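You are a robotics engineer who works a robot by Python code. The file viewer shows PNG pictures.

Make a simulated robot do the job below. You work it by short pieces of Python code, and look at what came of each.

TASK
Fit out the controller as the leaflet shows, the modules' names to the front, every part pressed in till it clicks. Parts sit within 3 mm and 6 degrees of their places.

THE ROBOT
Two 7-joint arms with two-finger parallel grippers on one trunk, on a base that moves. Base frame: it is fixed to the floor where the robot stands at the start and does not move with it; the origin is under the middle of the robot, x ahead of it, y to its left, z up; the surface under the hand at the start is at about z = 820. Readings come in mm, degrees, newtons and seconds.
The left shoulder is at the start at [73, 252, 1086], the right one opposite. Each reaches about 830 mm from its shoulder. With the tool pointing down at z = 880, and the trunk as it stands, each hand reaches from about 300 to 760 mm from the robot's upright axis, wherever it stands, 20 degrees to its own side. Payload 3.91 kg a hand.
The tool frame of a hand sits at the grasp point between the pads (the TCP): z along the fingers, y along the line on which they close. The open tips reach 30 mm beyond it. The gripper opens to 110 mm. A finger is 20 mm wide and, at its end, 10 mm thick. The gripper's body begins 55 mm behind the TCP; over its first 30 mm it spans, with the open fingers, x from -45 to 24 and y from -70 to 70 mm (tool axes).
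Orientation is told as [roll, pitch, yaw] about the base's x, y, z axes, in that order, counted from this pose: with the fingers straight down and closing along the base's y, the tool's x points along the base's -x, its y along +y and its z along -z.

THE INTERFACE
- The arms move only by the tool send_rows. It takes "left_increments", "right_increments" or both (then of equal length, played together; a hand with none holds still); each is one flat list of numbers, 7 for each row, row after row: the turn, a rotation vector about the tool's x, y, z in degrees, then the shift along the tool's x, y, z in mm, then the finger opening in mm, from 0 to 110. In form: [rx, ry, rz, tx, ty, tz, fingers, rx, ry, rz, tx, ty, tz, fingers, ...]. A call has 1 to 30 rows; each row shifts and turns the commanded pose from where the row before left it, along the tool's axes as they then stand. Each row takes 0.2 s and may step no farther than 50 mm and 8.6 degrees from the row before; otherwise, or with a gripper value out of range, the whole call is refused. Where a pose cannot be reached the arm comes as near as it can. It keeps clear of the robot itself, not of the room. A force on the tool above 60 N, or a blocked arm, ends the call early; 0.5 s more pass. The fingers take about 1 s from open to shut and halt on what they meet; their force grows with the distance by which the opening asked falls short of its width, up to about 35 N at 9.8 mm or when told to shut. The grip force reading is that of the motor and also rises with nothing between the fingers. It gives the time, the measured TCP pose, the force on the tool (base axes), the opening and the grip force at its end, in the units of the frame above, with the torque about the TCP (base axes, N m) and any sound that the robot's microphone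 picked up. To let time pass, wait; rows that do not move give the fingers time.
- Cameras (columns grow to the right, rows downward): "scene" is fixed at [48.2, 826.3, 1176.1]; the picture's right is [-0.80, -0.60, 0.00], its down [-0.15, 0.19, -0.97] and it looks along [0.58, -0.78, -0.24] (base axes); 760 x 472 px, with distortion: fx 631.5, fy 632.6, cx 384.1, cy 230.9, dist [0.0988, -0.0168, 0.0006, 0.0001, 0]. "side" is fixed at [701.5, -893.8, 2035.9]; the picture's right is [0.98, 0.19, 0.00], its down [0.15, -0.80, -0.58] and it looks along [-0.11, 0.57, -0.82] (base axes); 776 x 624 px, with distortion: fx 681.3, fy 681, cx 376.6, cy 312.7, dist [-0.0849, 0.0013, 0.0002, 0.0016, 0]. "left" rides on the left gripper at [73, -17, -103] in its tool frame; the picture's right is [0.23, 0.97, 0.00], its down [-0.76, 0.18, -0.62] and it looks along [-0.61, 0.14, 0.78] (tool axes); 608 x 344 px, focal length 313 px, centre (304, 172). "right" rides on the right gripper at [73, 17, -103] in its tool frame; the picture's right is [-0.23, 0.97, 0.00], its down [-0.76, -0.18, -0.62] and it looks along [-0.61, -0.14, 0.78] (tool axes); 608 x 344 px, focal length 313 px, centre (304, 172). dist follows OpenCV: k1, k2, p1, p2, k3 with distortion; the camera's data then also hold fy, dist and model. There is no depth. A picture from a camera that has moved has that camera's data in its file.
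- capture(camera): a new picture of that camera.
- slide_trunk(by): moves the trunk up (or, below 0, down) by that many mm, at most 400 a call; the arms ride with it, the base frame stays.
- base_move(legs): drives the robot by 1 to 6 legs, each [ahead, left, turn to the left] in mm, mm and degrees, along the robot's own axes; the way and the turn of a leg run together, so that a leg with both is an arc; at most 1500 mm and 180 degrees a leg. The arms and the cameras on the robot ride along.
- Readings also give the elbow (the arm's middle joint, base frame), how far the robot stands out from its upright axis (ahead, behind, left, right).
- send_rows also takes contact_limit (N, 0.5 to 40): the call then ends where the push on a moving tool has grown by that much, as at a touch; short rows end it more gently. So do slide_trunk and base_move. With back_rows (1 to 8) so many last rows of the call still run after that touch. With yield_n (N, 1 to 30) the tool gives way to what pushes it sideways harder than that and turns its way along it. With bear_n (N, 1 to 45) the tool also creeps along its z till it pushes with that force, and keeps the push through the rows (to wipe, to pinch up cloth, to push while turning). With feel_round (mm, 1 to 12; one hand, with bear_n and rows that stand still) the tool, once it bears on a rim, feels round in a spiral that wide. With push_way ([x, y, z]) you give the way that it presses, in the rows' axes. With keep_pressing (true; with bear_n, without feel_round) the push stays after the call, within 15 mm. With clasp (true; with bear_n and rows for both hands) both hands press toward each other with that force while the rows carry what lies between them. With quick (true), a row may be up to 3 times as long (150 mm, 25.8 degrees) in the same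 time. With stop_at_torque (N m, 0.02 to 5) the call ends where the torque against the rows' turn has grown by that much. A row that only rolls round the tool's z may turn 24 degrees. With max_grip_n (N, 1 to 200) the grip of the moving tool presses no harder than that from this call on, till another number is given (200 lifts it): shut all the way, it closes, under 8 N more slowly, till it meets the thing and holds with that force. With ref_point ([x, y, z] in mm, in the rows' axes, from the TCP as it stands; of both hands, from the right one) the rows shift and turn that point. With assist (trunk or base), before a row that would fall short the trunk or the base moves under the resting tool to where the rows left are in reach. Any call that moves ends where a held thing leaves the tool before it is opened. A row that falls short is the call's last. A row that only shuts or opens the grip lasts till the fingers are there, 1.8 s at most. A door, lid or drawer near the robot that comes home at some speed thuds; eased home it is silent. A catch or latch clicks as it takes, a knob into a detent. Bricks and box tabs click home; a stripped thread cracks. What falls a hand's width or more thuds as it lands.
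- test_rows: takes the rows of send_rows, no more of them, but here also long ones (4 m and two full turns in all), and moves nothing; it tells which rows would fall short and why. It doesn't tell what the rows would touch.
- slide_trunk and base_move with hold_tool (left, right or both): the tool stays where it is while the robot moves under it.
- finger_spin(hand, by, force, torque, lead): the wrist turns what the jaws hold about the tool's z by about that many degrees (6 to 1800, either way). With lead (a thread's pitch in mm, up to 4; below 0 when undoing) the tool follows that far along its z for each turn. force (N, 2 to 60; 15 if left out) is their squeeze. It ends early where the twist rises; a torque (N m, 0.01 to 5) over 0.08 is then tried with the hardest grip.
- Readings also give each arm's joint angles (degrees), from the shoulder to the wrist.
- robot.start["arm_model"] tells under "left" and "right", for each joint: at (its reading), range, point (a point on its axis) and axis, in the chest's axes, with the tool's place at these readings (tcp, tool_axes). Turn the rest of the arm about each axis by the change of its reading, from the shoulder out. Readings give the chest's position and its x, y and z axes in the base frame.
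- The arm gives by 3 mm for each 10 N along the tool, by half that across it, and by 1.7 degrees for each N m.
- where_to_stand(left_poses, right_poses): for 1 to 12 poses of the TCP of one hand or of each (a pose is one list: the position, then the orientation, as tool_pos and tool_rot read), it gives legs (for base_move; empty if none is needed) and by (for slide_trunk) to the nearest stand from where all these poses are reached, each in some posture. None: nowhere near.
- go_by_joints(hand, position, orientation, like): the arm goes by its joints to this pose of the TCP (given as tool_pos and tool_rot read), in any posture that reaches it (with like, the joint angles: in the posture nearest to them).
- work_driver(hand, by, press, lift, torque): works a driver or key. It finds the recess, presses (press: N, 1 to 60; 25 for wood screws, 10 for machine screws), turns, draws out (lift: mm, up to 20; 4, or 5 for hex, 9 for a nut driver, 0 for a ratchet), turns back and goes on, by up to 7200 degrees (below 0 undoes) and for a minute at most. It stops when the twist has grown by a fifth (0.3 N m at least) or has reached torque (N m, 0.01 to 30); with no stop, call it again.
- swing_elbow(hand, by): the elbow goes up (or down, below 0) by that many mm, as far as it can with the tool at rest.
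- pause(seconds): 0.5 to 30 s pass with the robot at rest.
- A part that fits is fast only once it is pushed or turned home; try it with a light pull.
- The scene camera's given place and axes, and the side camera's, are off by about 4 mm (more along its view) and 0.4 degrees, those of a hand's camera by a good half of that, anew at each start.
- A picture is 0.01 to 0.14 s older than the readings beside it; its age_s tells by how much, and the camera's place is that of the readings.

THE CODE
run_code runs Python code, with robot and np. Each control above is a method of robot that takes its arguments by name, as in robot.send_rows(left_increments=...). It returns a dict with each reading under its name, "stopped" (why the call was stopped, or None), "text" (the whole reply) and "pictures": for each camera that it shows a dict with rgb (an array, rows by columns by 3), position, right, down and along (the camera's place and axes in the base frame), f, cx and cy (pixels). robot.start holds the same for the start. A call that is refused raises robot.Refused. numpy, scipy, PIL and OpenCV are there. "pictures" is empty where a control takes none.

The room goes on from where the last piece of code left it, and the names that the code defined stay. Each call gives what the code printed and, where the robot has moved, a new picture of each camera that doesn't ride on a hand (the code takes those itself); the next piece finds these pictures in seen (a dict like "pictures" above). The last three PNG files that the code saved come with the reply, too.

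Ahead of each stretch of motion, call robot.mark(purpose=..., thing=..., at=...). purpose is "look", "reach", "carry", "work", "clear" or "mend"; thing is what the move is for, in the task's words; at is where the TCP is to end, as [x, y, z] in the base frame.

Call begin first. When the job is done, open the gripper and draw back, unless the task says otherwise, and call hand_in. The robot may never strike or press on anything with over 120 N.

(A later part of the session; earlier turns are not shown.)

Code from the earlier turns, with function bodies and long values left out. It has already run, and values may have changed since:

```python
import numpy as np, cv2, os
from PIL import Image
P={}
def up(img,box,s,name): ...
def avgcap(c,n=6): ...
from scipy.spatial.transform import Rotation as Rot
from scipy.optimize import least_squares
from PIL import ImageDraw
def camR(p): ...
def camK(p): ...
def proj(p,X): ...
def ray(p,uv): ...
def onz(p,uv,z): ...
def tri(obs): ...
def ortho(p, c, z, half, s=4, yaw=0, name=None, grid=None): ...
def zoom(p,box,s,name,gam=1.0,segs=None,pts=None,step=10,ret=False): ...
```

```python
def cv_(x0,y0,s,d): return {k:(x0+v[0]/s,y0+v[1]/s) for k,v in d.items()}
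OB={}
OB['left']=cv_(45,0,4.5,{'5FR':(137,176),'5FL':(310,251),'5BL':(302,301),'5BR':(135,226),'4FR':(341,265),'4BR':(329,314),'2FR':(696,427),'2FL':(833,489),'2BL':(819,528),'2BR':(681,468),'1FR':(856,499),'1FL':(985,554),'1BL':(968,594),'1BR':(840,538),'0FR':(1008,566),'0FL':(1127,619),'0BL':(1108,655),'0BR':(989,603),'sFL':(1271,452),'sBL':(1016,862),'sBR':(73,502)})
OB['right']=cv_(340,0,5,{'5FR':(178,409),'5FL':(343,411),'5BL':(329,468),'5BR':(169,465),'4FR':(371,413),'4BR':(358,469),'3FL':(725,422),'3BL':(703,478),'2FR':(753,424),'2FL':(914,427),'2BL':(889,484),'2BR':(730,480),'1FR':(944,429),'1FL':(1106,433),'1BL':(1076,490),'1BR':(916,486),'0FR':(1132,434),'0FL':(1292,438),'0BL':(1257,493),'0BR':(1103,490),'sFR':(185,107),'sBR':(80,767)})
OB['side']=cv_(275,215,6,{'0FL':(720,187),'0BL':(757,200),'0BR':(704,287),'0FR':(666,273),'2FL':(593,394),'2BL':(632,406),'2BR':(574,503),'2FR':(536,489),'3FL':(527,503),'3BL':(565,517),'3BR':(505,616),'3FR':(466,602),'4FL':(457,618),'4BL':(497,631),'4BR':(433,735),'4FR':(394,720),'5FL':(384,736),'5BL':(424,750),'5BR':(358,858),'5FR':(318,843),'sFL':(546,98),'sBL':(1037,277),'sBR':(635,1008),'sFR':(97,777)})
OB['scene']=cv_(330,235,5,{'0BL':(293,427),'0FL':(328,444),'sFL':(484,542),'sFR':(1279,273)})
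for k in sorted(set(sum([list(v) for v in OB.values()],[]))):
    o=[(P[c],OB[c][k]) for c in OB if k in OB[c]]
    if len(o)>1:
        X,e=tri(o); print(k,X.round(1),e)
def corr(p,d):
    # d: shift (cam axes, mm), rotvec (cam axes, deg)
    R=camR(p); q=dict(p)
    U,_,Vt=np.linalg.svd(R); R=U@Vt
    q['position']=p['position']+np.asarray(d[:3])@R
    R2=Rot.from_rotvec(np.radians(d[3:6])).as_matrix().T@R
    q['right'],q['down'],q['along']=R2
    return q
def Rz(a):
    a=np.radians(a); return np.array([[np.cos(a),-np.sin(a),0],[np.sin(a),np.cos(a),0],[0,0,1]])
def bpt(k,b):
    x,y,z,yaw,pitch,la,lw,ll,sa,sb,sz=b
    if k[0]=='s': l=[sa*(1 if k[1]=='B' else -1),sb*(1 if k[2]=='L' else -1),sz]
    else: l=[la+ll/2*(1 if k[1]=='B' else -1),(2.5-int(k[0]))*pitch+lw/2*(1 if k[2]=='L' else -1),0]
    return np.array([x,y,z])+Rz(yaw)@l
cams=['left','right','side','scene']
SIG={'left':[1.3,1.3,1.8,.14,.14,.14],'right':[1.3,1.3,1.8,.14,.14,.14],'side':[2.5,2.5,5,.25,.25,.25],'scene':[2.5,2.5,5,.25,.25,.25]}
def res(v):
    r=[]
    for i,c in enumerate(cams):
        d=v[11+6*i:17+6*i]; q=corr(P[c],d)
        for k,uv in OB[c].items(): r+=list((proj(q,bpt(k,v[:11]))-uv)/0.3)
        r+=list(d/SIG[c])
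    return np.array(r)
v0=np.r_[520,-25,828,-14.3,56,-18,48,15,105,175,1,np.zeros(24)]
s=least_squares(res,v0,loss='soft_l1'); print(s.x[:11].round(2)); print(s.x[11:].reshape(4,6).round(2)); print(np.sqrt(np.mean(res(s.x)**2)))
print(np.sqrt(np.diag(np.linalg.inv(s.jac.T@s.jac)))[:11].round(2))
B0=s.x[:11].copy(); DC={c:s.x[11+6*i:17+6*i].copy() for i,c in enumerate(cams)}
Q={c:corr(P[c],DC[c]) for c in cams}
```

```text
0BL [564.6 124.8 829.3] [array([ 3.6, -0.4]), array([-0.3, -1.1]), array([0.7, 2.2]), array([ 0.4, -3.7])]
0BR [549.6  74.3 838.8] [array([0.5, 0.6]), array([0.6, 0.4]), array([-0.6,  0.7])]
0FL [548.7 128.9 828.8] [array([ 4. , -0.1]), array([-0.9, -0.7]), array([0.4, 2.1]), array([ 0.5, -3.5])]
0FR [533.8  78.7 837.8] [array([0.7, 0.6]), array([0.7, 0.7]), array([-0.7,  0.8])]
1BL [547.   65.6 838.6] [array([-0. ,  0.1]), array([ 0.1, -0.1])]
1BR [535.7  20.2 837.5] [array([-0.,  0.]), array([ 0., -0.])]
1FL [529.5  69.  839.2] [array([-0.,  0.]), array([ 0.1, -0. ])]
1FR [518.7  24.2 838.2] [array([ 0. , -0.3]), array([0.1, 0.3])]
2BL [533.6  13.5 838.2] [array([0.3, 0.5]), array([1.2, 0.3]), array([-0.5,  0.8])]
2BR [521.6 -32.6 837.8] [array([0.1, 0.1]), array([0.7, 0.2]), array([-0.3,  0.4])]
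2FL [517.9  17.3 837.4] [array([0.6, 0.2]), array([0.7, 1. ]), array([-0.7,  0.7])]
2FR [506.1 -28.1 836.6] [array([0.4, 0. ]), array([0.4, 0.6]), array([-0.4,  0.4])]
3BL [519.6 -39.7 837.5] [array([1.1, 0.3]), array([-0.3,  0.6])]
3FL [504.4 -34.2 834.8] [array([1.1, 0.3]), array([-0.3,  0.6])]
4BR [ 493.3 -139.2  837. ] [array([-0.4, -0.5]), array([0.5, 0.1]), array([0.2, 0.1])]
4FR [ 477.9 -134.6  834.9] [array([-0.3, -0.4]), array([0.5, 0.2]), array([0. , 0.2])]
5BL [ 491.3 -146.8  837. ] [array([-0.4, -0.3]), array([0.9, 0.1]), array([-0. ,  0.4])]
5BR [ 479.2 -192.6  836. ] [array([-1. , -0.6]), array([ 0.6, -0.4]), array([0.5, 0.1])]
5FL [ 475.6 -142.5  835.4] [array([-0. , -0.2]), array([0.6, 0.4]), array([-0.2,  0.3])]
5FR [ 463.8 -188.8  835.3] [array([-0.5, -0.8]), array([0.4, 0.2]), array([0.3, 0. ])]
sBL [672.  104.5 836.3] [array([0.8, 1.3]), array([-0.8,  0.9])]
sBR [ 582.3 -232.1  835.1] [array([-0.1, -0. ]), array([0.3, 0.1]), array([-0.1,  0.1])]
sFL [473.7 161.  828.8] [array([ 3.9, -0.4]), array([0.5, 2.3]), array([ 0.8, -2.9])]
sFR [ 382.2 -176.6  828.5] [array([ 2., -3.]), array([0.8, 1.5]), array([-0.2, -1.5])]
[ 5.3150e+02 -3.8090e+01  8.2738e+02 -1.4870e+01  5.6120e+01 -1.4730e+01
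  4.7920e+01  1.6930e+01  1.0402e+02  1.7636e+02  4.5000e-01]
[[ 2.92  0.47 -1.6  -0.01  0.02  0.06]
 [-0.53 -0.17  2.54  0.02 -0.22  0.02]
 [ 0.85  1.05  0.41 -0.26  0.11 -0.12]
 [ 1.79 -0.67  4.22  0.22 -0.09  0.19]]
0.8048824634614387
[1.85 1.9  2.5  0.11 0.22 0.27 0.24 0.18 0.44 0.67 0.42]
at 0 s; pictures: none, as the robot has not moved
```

```python
for c in cams:
    print(c,{k:tuple((proj(Q[c],bpt(k,B0))-uv).round(1)) for k,uv in OB[c].items()})
for c,n in zip(['left','right','side'],'abc'):
    ortho(Q[c],B0[:2],B0[2],(125,195),3.5,yaw=B0[3],name=n+'.png',grid=20)
```

```text
left {'5FR': (np.float64(0.1), np.float64(-0.1)), '5FL': (np.float64(-0.1), np.float64(0.4)), '5BL': (np.float64(0.0), np.float64(0.0)), '5BR': (np.float64(-0.3), np.float64(0.3)), '4FR': (np.float64(-0.7), np.float64(0.1)), '4BR': (np.float64(0.2), np.float64(-0.1)), '2FR': (np.float64(0.1), np.float64(-0.2)), '2FL': (np.float64(0.3), np.float64(-0.2)), '2BL': (np.float64(-0.3), np.float64(-0.1)), '2BR': (np.float64(0.2), np.float64(-0.0)), '1FR': (np.float64(0.3), np.float64(-0.1)), '1FL': (np.float64(0.3), np.float64(0.5)), '1BL': (np.float64(-0.1), np.float64(-0.2)), '1BR': (np.float64(0.1), np.float64(-0.2)), '0FR': (np.float64(-0.1), np.float64(0.0)), '0FL': (np.float64(0.3), np.float64(0.3)), '0BL': (np.float64(-0.1), np.float64(-0.1)), '0BR': (np.float64(-0.1), np.float64(-0.1)), 'sFL': (np.float64(-0.0), np.float64(0.4)), 'sBL': (np.float64(-0.2), np.float64(0.1)), 'sBR': (np.float64(-0.1), np.float64(-0.0))}
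right {'5FR': (np.float64(0.1), np.float64(-0.1)), '5FL': (np.float64(-0.0), np.float64(0.4)), '5BL': (np.float64(0.1), np.float64(-0.0)), '5BR': (np.float64(-0.0), np.float64(-0.3)), '4FR': (np.float64(-0.0), np.float64(0.2)), '4BR': (np.float64(-0.2), np.float64(-0.1)), '3FL': (np.float64(0.0), np.float64(0.3)), '3BL': (np.float64(0.0), np.float64(-0.0)), '2FR': (np.float64(-0.0), np.float64(0.1)), '2FL': (np.float64(0.2), np.float64(0.4)), '2BL': (np.float64(0.0), np.float64(-0.2)), '2BR': (np.float64(0.1), np.float64(-0.3)), '1FR': (np.float64(-0.2), np.float64(0.1)), '1FL': (np.float64(-0.3), np.float64(0.2)), '1BL': (np.float64(-0.4), np.float64(-0.5)), '1BR': (np.float64(0.0), np.float64(-0.5)), '0FR': (np.float64(0.0), np.float64(0.2)), '0FL': (np.float64(0.2), np.float64(0.2)), '0BL': (np.float64(0.3), np.float64(-0.1)), '0BR': (np.float64(-0.4), np.float64(-0.3)), 'sFR': (np.float64(0.1), np.float64(-0.1)), 'sBR': (np.float64(-0.0), np.float64(0.1))}
side {'0FL': (np.float64(-0.2), np.float64(-0.0)), '0BL': (np.float64(0.3), np.float64(0.2)), '0BR': (np.float64(0.4), np.float64(0.2)), '0FR': (np.float64(-0.0), np.float64(0.0)), '2FL': (np.float64(-0.2), np.float64(-0.1)), '2BL': (np.float64(0.1), np.float64(0.5)), '2BR': (np.float64(0.3), np.float64(-0.0)), '2FR': (np.float64(-0.2), np.float64(-0.4)), '3FL': (np.float64(-0.4), np.float64(-0.0)), '3BL': (np.float64(0.2), np.float64(0.4)), '3BR': (np.float64(0.4), np.float64(0.1)), '3FR': (np.float64(-0.2), np.float64(-0.4)), '4FL': (np.float64(-0.4), np.float64(-0.2)), '4BL': (np.float64(-0.0), np.float64(0.5)), '4BR': (np.float64(0.4), np.float64(0.0)), '4FR': (np.float64(-0.2), np.float64(-0.4)), '5FL': (np.float64(-0.3), np.float64(-0.2)), '5BL': (np.float64(0.1), np.float64(0.5)), '5BR': (np.float64(0.5), np.float64(0.0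)), '5FR': (np.float64(-0.0), np.float64(-0.5)), 'sFL': (np.float64(-0.1), np.float64(-0.3)), 'sBL': (np.float64(-0.3), np.float64(-0.2)), 'sBR': (np.float64(-0.1), np.float64(0.1)), 'sFR': (np.float64(0.1), np.float64(0.3))}
scene {'0BL': (np.float64(-0.2), np.float64(-0.2)), '0FL': (np.float64(0.1), np.float64(-0.1)), 'sFL': (np.float64(0.2), np.float64(0.2)), 'sFR': (np.float64(-0.1), np.float64(0.1))}
at 0 s; pictures: a.png, b.png, c.png
```

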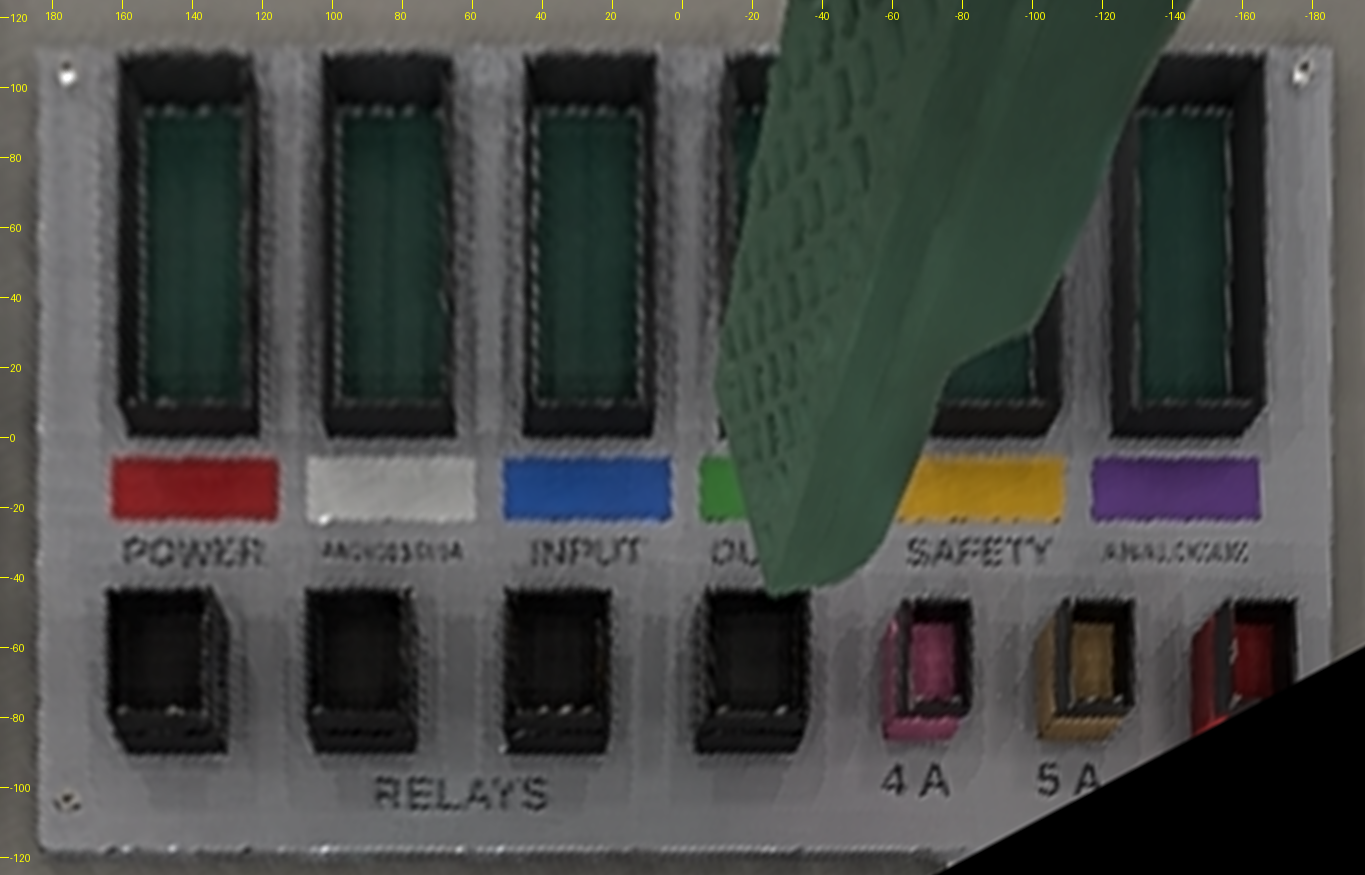

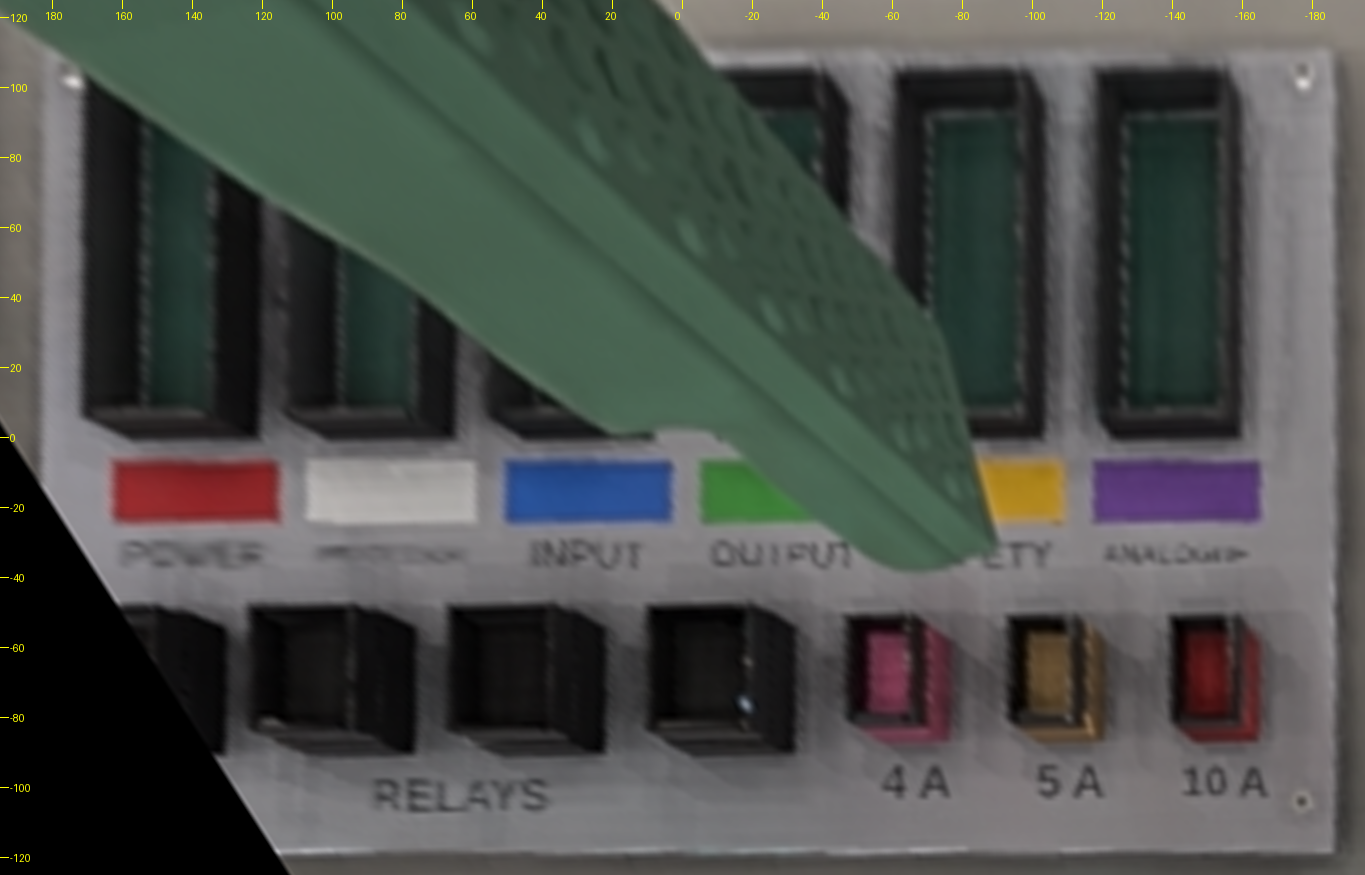

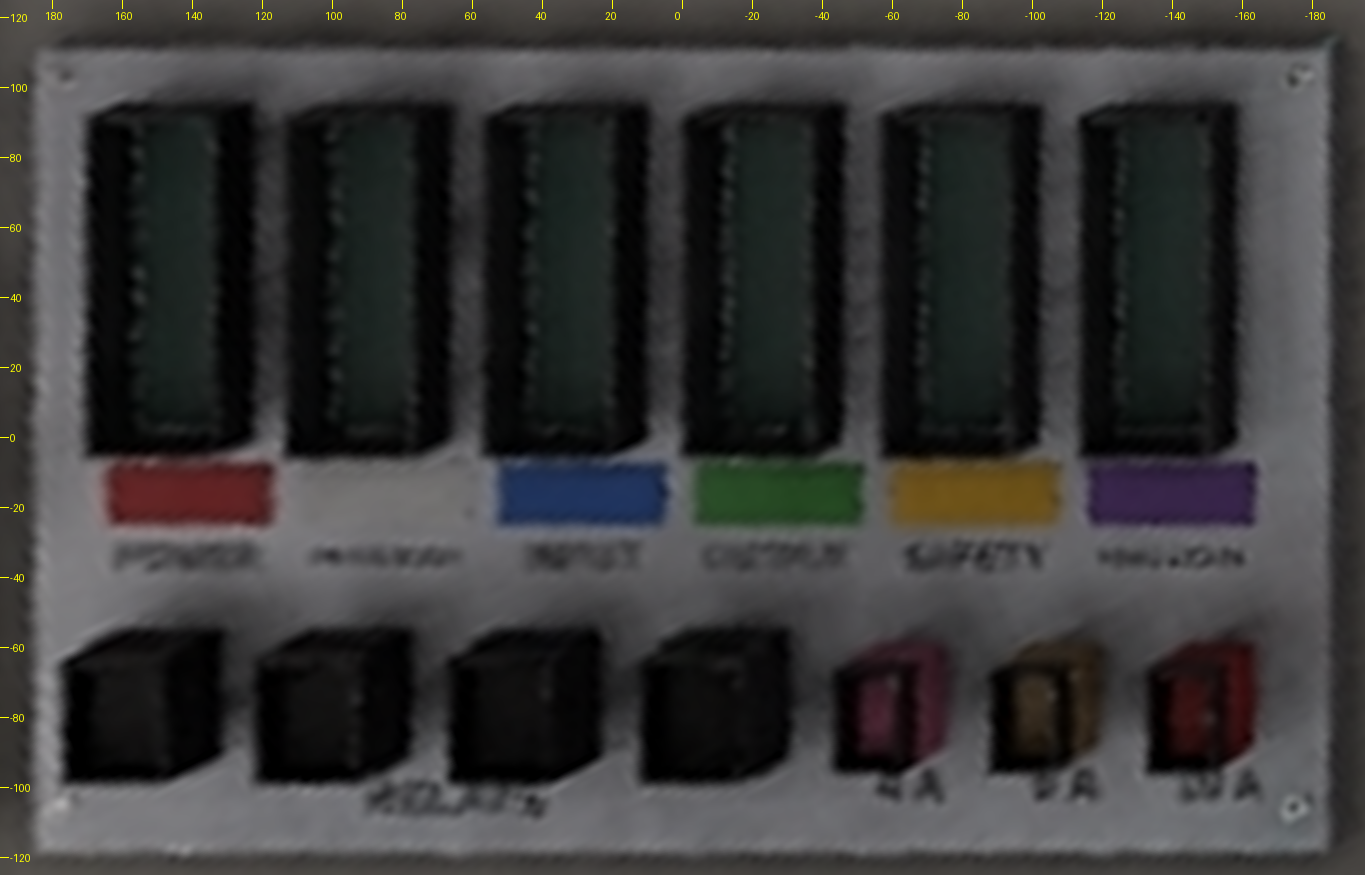

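```python
from scipy.ndimage import map_coordinates, gaussian_filter
np.set_printoptions(suppress=True,linewidth=160,precision=2)
def ortho(p,c,z,half,s=4,yaw=0,name=None,grid=None,gam=1.0):
    hx,hy=(half,half) if np.isscalar(half) else half
    H=int(2*hx*s);W=int(2*hy*s)
    a=hx-(np.arange(H)+.5)/s; b=hy-(np.arange(W)+.5)/s
    A,B=np.meshgrid(a,b,indexing='ij'); cy,sy=np.cos(np.radians(yaw)),np.sin(np.radians(yaw))
    X=np.stack([c[0]+A*cy-B*sy,c[1]+A*sy+B*cy,np.full_like(A,z)],-1)
    uv=(proj(p,X)-.5).astype(np.float32)
    im=cv2.remap(p['rgb'],uv[...,0],uv[...,1],cv2.INTER_CUBIC)
    if gam!=1: im=(255*(im/255.)**gam).astype(np.uint8)
    if grid:
        I=Image.fromarray(im); d=ImageDraw.Draw(I)
        for g in np.arange(-(hx//grid)*grid,hx+.1,grid):
            d.line([(0,(hx-g)*s),(8,(hx-g)*s)],fill=(255,255,0)); d.text((10,(hx-g)*s-5),f'{g+(c[0] if yaw==0 else 0):.0f}',fill=(255,255,0))
        for g in np.arange(-(hy//grid)*grid,hy+.1,grid):
            d.line([((hy-g)*s,0),((hy-g)*s,8)],fill=(255,255,0)); d.text(((hy-g)*s-8,10),f'{g+(c[1] if yaw==0 else 0):.0f}',fill=(255,255,0))
        im=np.array(I)
    if name: Image.fromarray(im).save(name)
    return im
# a model = (segments [n,2,3], solids [(centre, R, half)])
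def rect(o,R,a,b,z,L,W):
    c=np.array([[a+L/2,b+W/2,z],[a+L/2,b-W/2,z],[a-L/2,b-W/2,z],[a-L/2,b+W/2,z]])@R.T+o
    return c
def ring(c): return [(c[i],c[(i+1)%len(c)]) for i in range(len(c))]
def mbox(o,R,a,b,z0,z1,L,W,top=True,bot=True,vert=True):
    t=rect(o,R,a,b,z1,L,W); u=rect(o,R,a,b,z0,L,W)
    sg=(ring(t) if top else [])+(ring(u) if bot else [])+([(t[i],u[i]) for i in range(4)] if vert else [])
    return sg,[(o+R@[a,b,(z0+z1)/2],R,np.array([L/2,W/2,(z1-z0)/2]))]
def msock(o,R,a,b,z0,z1,L,W,t,zf=None,inner=True):
    sg,_=mbox(o,R,a,b,z0,z1,L,W)
    if inner: sg+=ring(rect(o,R,a,b,z1,L-2*t,W-2*t))
    if zf is not None: sg+=ring(rect(o,R,a,b,zf,L-2*t,W-2*t))
    so=[]
    for s_ in (1,-1):
        so.append((o+R@[a+s_*(L-t)/2,b,(z0+z1)/2],R,np.array([t/2,W/2,(z1-z0)/2])))
        so.append((o+R@[a,b+s_*(W-t)/2,(z0+z1)/2],R,np.array([L/2,t/2,(z1-z0)/2])))
    if zf is not None and zf>z0+.5: so.append((o+R@[a,b,(z0+zf)/2],R,np.array([L/2,W/2,(zf-z0)/2])))
    return sg,so
def join(*ms):
    return sum([list(m[0]) for m in ms],[]),sum([list(m[1]) for m in ms],[])
def visible(cam,X,solids,eps=0.25):
    vis=np.ones(len(X),bool)
    for c,R,h in solids:
        o=(cam-c)@R; d=(X-cam)@R; d=np.where(abs(d)<1e-9,1e-9,d); h=np.maximum(h-eps,0.01)
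        t1=(-h-o)/d; t2=(h-o)/d
        tn=np.minimum(t1,t2).max(1); tf=np.maximum(t1,t2).min(1)
        vis&=~((tn<tf)&(tn<1)&(tf>0))
    return vis
def gripmask(p):
    # green fingers (large blobs that touch the housing) and the housing
    im=p['rgb'].astype(int); H,W=im.shape[:2]
    m=np.zeros((H,W),np.uint8)
    if 'hand' not in p: return m>0
    s_=1 if p['hand']=='left' else -1
    if s_==1: cv2.fillPoly(m,[np.array([[0,180],[25,155],[85,160],[90,168],[540,240],[600,320],[608,344],[0,344]])],1)
    else: cv2.fillPoly(m,[np.array([[608,180],[583,172],[523,178],[518,188],[110,252],[68,250],[8,330],[0,344],[608,344]])],1)
    hsv=cv2.cvtColor(cv2.GaussianBlur(p['rgb'],(0,0),0.8),cv2.COLOR_RGB2HSV)
    g=((hsv[...,0]>58)&(hsv[...,0]<76)&(hsv[...,1]>50)&(hsv[...,1]<135)).astype(np.uint8)
    g=cv2.morphologyEx(g,cv2.MORPH_OPEN,np.ones((5,5)))
    n,l,st,_=cv2.connectedComponentsWithStats(g)
    md=cv2.dilate(m,np.ones((21,21)))
    for i in range(1,n):
        if st[i,4]>600 and (md[l==i]>0).any(): m[l==i]=1
    m=cv2.morphologyEx(m,cv2.MORPH_CLOSE,np.ones((7,7)))
    return cv2.dilate(m,np.ones((5,5)))>0
def samples(p,model,extra=(),sp=2.5,usemask=True):
    sg=np.array(model[0]); uv=proj(p,sg); Ln=np.linalg.norm(uv[:,1]-uv[:,0],axis=1)
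    dep=((sg-p['position'])@p['along']).min(1)
    I=[];T=[]
    for i,l in enumerate(Ln):
        if l<4 or dep[i]<20 or l>2000: continue
        n=max(1,int((l-3)/sp)); t=(1.5+(np.arange(n)+.5)*(l-3)/n)/l; I+=[i]*n; T+=list(t)
    I=np.array(I,int);T=np.array(T)
    if len(I)==0: return I,T
    X=sg[I,0]+(sg[I,1]-sg[I,0])*T[:,None]; u=proj(p,X); H,W=p['rgb'].shape[:2]
    ok=(u[:,0]>3)&(u[:,0]<W-3)&(u[:,1]>3)&(u[:,1]<H-3)&visible(p['position'],X,list(model[1])+list(extra))
    if usemask and 'mask' in p: ok[ok]&=~p['mask'][u[ok,1].astype(int),u[ok,0].astype(int)]
    return I[ok],T[ok]
def findedges(p,model,w,extra=(),thr=4,usemask=True):
    I,T=samples(p,model,extra,usemask=usemask)
    if len(I)==0: return I,T,np.zeros((0,2)),np.zeros((0,2)),np.zeros(0)
    sg=np.array(model[0]); X=sg[I,0]+(sg[I,1]-sg[I,0])*T[:,None]
    u=proj(p,X); t=proj(p,X+(sg[I,1]-sg[I,0])*1e-3)-u; t/=np.linalg.norm(t,axis=1)[:,None]; n=np.c_[-t[:,1],t[:,0]]
    if 'fl' not in p: p['fl']=gaussian_filter(p['rgb'].astype(float),(0.5,0.5,0))
    s=np.arange(-w-1,w+1.01,.25); pr=0
    for k in (-1,0,1):
        g=u[:,None]+n[:,None]*s[None,:,None]+t[:,None]*k-.5
        pr=pr+np.stack([map_coordinates(p['fl'][...,c],[g[...,1],g[...,0]],order=1,mode='nearest') for c in range(3)],-1)/3
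    G=np.linalg.norm(pr[:,4:]-pr[:,:-4],axis=2); s2=s[2:-2]
    pk=np.zeros_like(G,bool); pk[:,1:-1]=(G[:,1:-1]>=G[:,:-2])&(G[:,1:-1]>G[:,2:])
    sc=np.where(pk&(G>thr),np.sqrt(G)*np.exp(-.5*(s2/(0.7*w))**2),0); j=sc.argmax(1); r=np.arange(len(j)); ok=sc[r,j]>0
    j=np.clip(j,1,G.shape[1]-2); a,b,c=G[r,j-1],G[r,j],G[r,j+1]
    off=s2[j]+.25*np.clip(.5*(a-c)/(a-2*b+c-1e-9),-1,1)
    return I[ok],T[ok],(u+n*off[:,None])[ok],n[ok],np.minimum(1,b[ok]/25)
def efit(v0,viewsf,prior=None,ws=(3,2,1.5,1.2),verbose=True,fs=0.4,usemask=True):
    # viewsf(v) -> list of (picture, model, extra solids)
    v=np.array(v0,float)
    for w in ws:
        E=[findedges(p,m,w,ex,usemask=usemask) for p,m,ex in viewsf(v)]
        def rs(v,split=False):
            r=[]
            for (p,m,ex),(I,T,u,n,wt) in zip(viewsf(v),E):
                if len(I)==0: r.append(np.zeros(0)); continue
                sg=np.array(m[0]); X=sg[I,0]+(sg[I,1]-sg[I,0])*T[:,None]
                e=((proj(p,X)-u)*n).sum(1)
                r.append(e if split else wt*np.sign(e)*np.sqrt(np.log1p((e/fs)**2))*0.7)
            if split: return r
            if prior is not None: r.append(np.atleast_1d(prior(v)))
            return np.concatenate(r)
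        s=least_squares(rs,v,max_nfev=12,diff_step=None,x_scale='jac'); v=s.x
    if verbose: print('edges',[(len(e),round(float(np.median(abs(e))),2)) if len(e) else 0 for e in rs(v,True)])
    efit.sd=np.sqrt(np.diag(np.linalg.pinv(s.jac.T@s.jac)))
    return v
def show(p,model,name,extra=(),s=None,gam=0.7,pad=12,box=None,ret=False,size=1000,usemask=True):
    sg=np.array(model[0]); I,T=samples(p,model,extra,sp=1.2,usemask=usemask)
    u=proj(p,sg[I,0]+(sg[I,1]-sg[I,0])*T[:,None]) if len(I) else proj(p,sg.reshape(-1,3)); H,W=p['rgb'].shape[:2]
    if box is None: box=[max(0,int(u[:,0].min()-pad)),max(0,int(u[:,1].min()-pad)),min(W,int(u[:,0].max()+pad)),min(H,int(u[:,1].max()+pad))]
    if s is None: s=min(10,size/max(box[2]-box[0],box[3]-box[1]))
    im=zoom(p,box,s,None,gam,ret=True,step=10 if s>3.5 else 50); d=ImageDraw.Draw(im)
    for q in (u-box[:2])*s: d.ellipse([q[0]-.8,q[1]-.8,q[0]+.8,q[1]+.8],fill=(0,255,255))
    if name: im.save(name)
    if ret: return im
def tile(ims,name,cols=None):
    ims=[Image.fromarray(i) if isinstance(i,np.ndarray) else i for i in ims]
    cols=cols or len(ims); w=max(i.width for i in ims); h=max(i.height for i in ims)
    T=Image.new('RGB',(w*cols,h*(-(-len(ims)//cols))))
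    for k,i in enumerate(ims): T.paste(i,(w*(k%cols),h*(k//cols)))
    T.save(name)
for h in ('left','right'):
    P[h]['hand']=h; P[h]['mask']=gripmask(P[h])
BN='x y z yaw pitch la lw ll sa sL sW sH ra rb rp rL rW rH fb fp fL fW fH'.split()
BD=dict(zip(BN,[*B0[:4],56,-14.7,48,16,47.7,95.5,37,16,-72,146,54,36,31.5,22,-66,44,30,20,22]))
def board(b,parts='lsrf',inner=False):
    o=np.array([b['x'],b['y'],b['z']]); R=Rz(b['yaw']); ms=[]
    for i in range(6):
        bb=(2.5-i)*b['pitch']
        if 'l' in parts and i!=1: ms.append((ring(rect(o,R,b['la'],bb,0,b['ll'],b['lw'])),[]))
        if 's' in parts: ms.append(msock(o,R,b['sa'],bb,0,b['sH'],b['sL'],b['sW'],3,inner=inner))
    if 'r' in parts:
        for i in range(4): ms.append(msock(o,R,b['ra'],b['rb']-i*b['rp'],0,b['rH'],b['rL'],b['rW'],3,inner=inner))
    if 'f' in parts:
        for i in range(3): ms.append(msock(o,R,b['ra'],b['fb']-i*b['fp'],0,b['fH'],b['fL'],b['fW'],3,inner=inner))
    return join(*ms)
Q={c:corr(P[c],DC[c]) for c in cams}
for c,n in zip(['left','right','scene'],'abc'): show(Q[c],board(BD),n+'.png',size=1300)
```

```text
at 0 s; pictures: a.png, b.png, c.png
```

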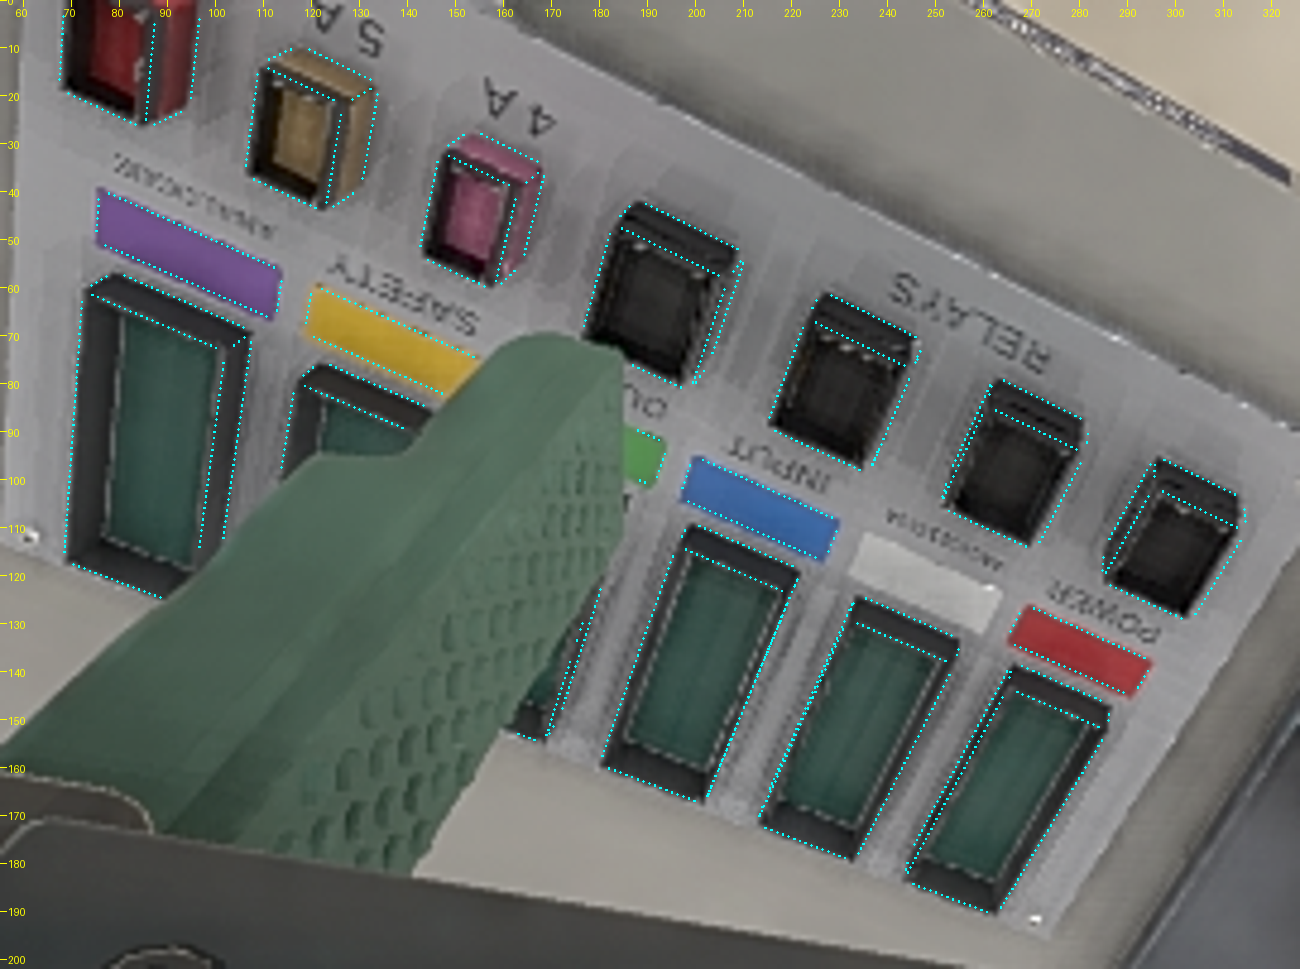

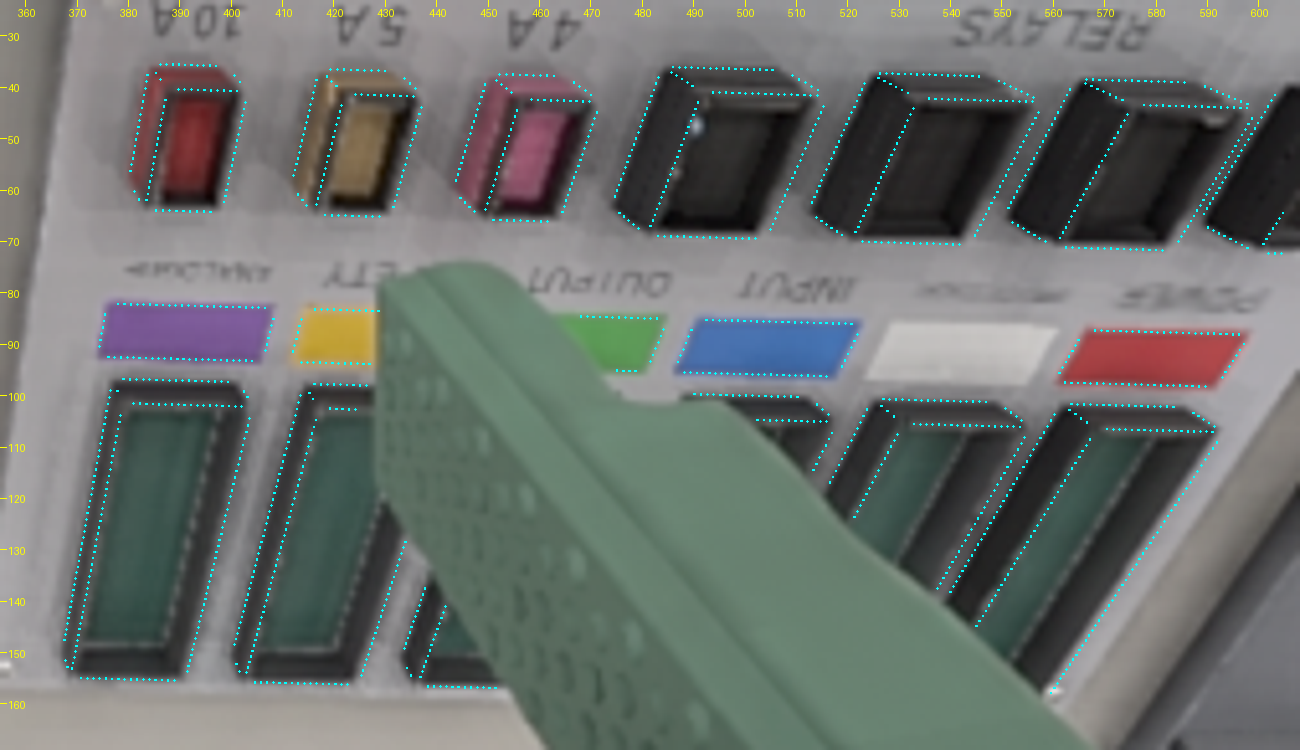

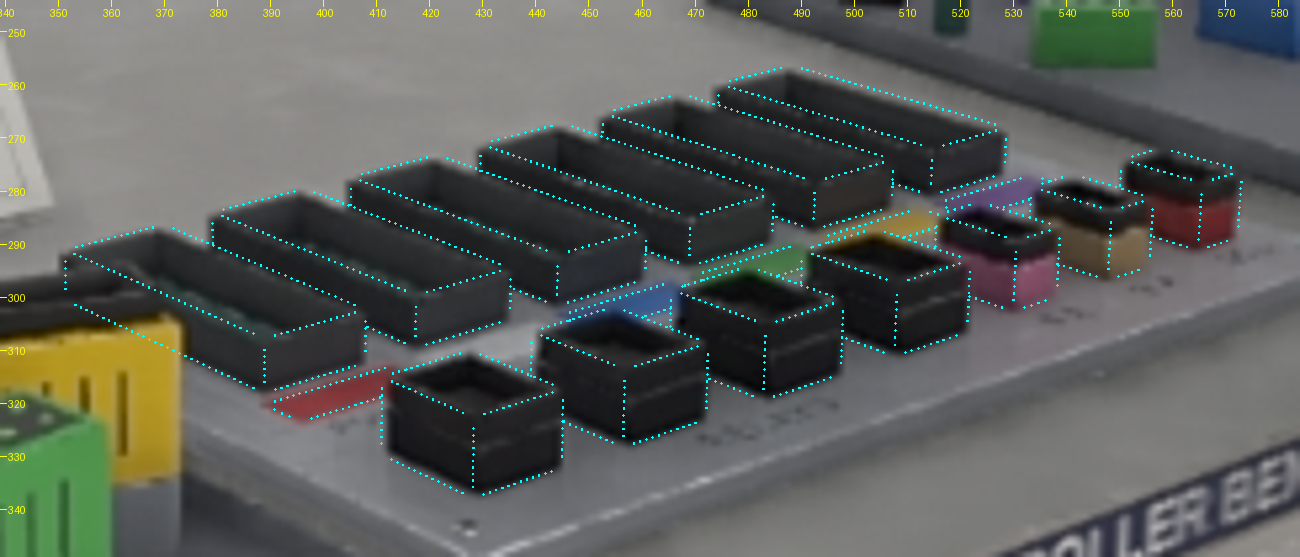

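```python
Z3=np.zeros(3)
def ring(c): return [(c[i],c[(i+1)%len(c)],Z3,Z3) for i in range(len(c))]
def mbox(o,R,a,b,z0,z1,L,W,top=True,bot=True,vert=True,sil=False):
    t=rect(o,R,a,b,z1,L,W); u=rect(o,R,a,b,z0,L,W)
    N=[R[:,0],-R[:,1],-R[:,0],R[:,1]]; up_=R[:,2]; k=1. if sil else 0.
    sg=[]
    for i in range(4):
        if top: sg.append((t[i],t[(i+1)%4],N[i]*k,up_*k))
        if bot: sg.append((u[i],u[(i+1)%4],N[i]*k,-up_*k))
        if vert: sg.append((t[i],u[i],N[i]*k,N[i-1]*k))
    return sg,[(o+R@[a,b,(z0+z1)/2],R,np.array([L/2,W/2,(z1-z0)/2]))]
def msock(o,R,a,b,z0,z1,L,W,t,zf=None,inner=True,sil=True,bot=True):
    sg,_=mbox(o,R,a,b,z0,z1,L,W,sil=sil,bot=bot)
    if inner:
        c=rect(o,R,a,b,z1,L-2*t,W-2*t); N=[-R[:,0],R[:,1],R[:,0],-R[:,1]]
        sg+=[(c[i],c[(i+1)%4],N[i],R[:,2]) for i in range(4)]
    if zf is not None: sg+=ring(rect(o,R,a,b,zf,L-2*t,W-2*t))
    so=[]
    for s_ in (1,-1):
        so.append((o+R@[a+s_*(L-t)/2,b,(z0+z1)/2],R,np.array([t/2,W/2,(z1-z0)/2])))
        so.append((o+R@[a,b+s_*(W-t)/2,(z0+z1)/2],R,np.array([L/2,t/2,(z1-z0)/2])))
    return sg,so
def samples(p,model,extra=(),sp=2.5,usemask=True):
    S=np.array(model[0]); sg=S[:,:2]; uv=proj(p,sg); Ln=np.linalg.norm(uv[:,1]-uv[:,0],axis=1)
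    dep=((sg-p['position'])@p['along']).min(1)
    vw=p['position']-sg.mean(1); fa=(vw*S[:,2]).sum(1)*(vw*S[:,3]).sum(1)
    I=[];T=[]
    for i,l in enumerate(Ln):
        if l<4 or dep[i]<20 or l>2000 or fa[i]>0: continue
        n=max(1,int((l-3)/sp)); t=(1.5+(np.arange(n)+.5)*(l-3)/n)/l; I+=[i]*n; T+=list(t)
    I=np.array(I,int);T=np.array(T)
    if len(I)==0: return I,T
    X=sg[I,0]+(sg[I,1]-sg[I,0])*T[:,None]; u=proj(p,X); H,W=p['rgb'].shape[:2]
    ok=(u[:,0]>3)&(u[:,0]<W-3)&(u[:,1]>3)&(u[:,1]<H-3)&visible(p['position'],X,list(model[1])+list(extra))
    if usemask and 'mask' in p: ok[ok]&=~p['mask'][u[ok,1].astype(int),u[ok,0].astype(int)]
    return I[ok],T[ok]
# heights from common points
def S(c,x0,y0,s,X,Y): return (Q[c],(x0+X/s,y0+Y/s))
print('yellow LED',tri([S('left',320,110,8,409,633),S('side',350,130,7,477,425),S('scene',130,255,4.5,834,240)]))
print('blue LED',tri([S('left',320,110,8,233,778),S('side',350,130,7,610,492),S('scene',130,255,4.5,768,185)]))
print('green LED',tri([S('left',320,110,8,613,420),S('side',350,130,7,318,365),S('scene',130,255,4.5,955,307)]))
print('purple LED',tri([S('side',350,130,7,568,237),S('scene',130,255,4.5,537,334)]))
print('red LED',tri([S('side',350,130,7,1015,345),S('scene',130,255,4.5,220,190)]))
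print('leaflet corners',tri([(Q['scene'],(38.5,139.5)),(Q['side'],(612.5,114.5))]),tri([(Q['scene'],(300,127)),(Q['side'],(578,190))]),tri([(Q['scene'],(349,282.5)),(Q['side'],(468,298))]),onz(Q['scene'],(89.5,348),820))
ortho(Q['side'],(630,280),886,(170,170),3.5,name='a.png',grid=20,gam=.7)
ortho(Q['side'],(490,-440),845,(180,180),3.3,name='b.png',grid=20,gam=.7)
ortho(Q['right'],(490,-440),845,(180,180),3.3,name='c.png',grid=20,gam=.7)
```

```text
yellow LED (array([582.93, 259.11, 884.15]), [array([-0. , -0.2]), array([ 0.3, -0.2]), array([0.4, 0.1])])
blue LED (array([630.81, 237.2 , 884.01]), [array([-0.3, -0. ]), array([ 0.1, -0.3]), array([0.2, 0.3])])
green LED (array([523.94, 276.89, 883.84]), [array([-0.4, -0.2]), array([-0.3, -0.1]), array([-0.7, -0.1])])
purple LED (array([599.33, 355.71, 884.23]), [array([ 0., -0.]), array([0.1, 0. ])])
red LED (array([758.87, 335.65, 883.82]), [array([ 0.6, -0.6]), array([1.3, 0.8])])
leaflet corners (array([ 985.31,  379.81, 1083.14]), [array([1.3, 1.3]), array([ 0.5, -0.9])]) (array([ 871.12,   31.65, 1117.92]), [array([-21.1, -17.6]), array([-18.5,  18.2])]) (array([734.89,  13.37, 823.25]), [array([-0.3, -0.1]), array([-0.2,  0.1])]) [845.62 418.01 820.  ]
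at 0 s; pictures: a.png, b.png, c.png
```

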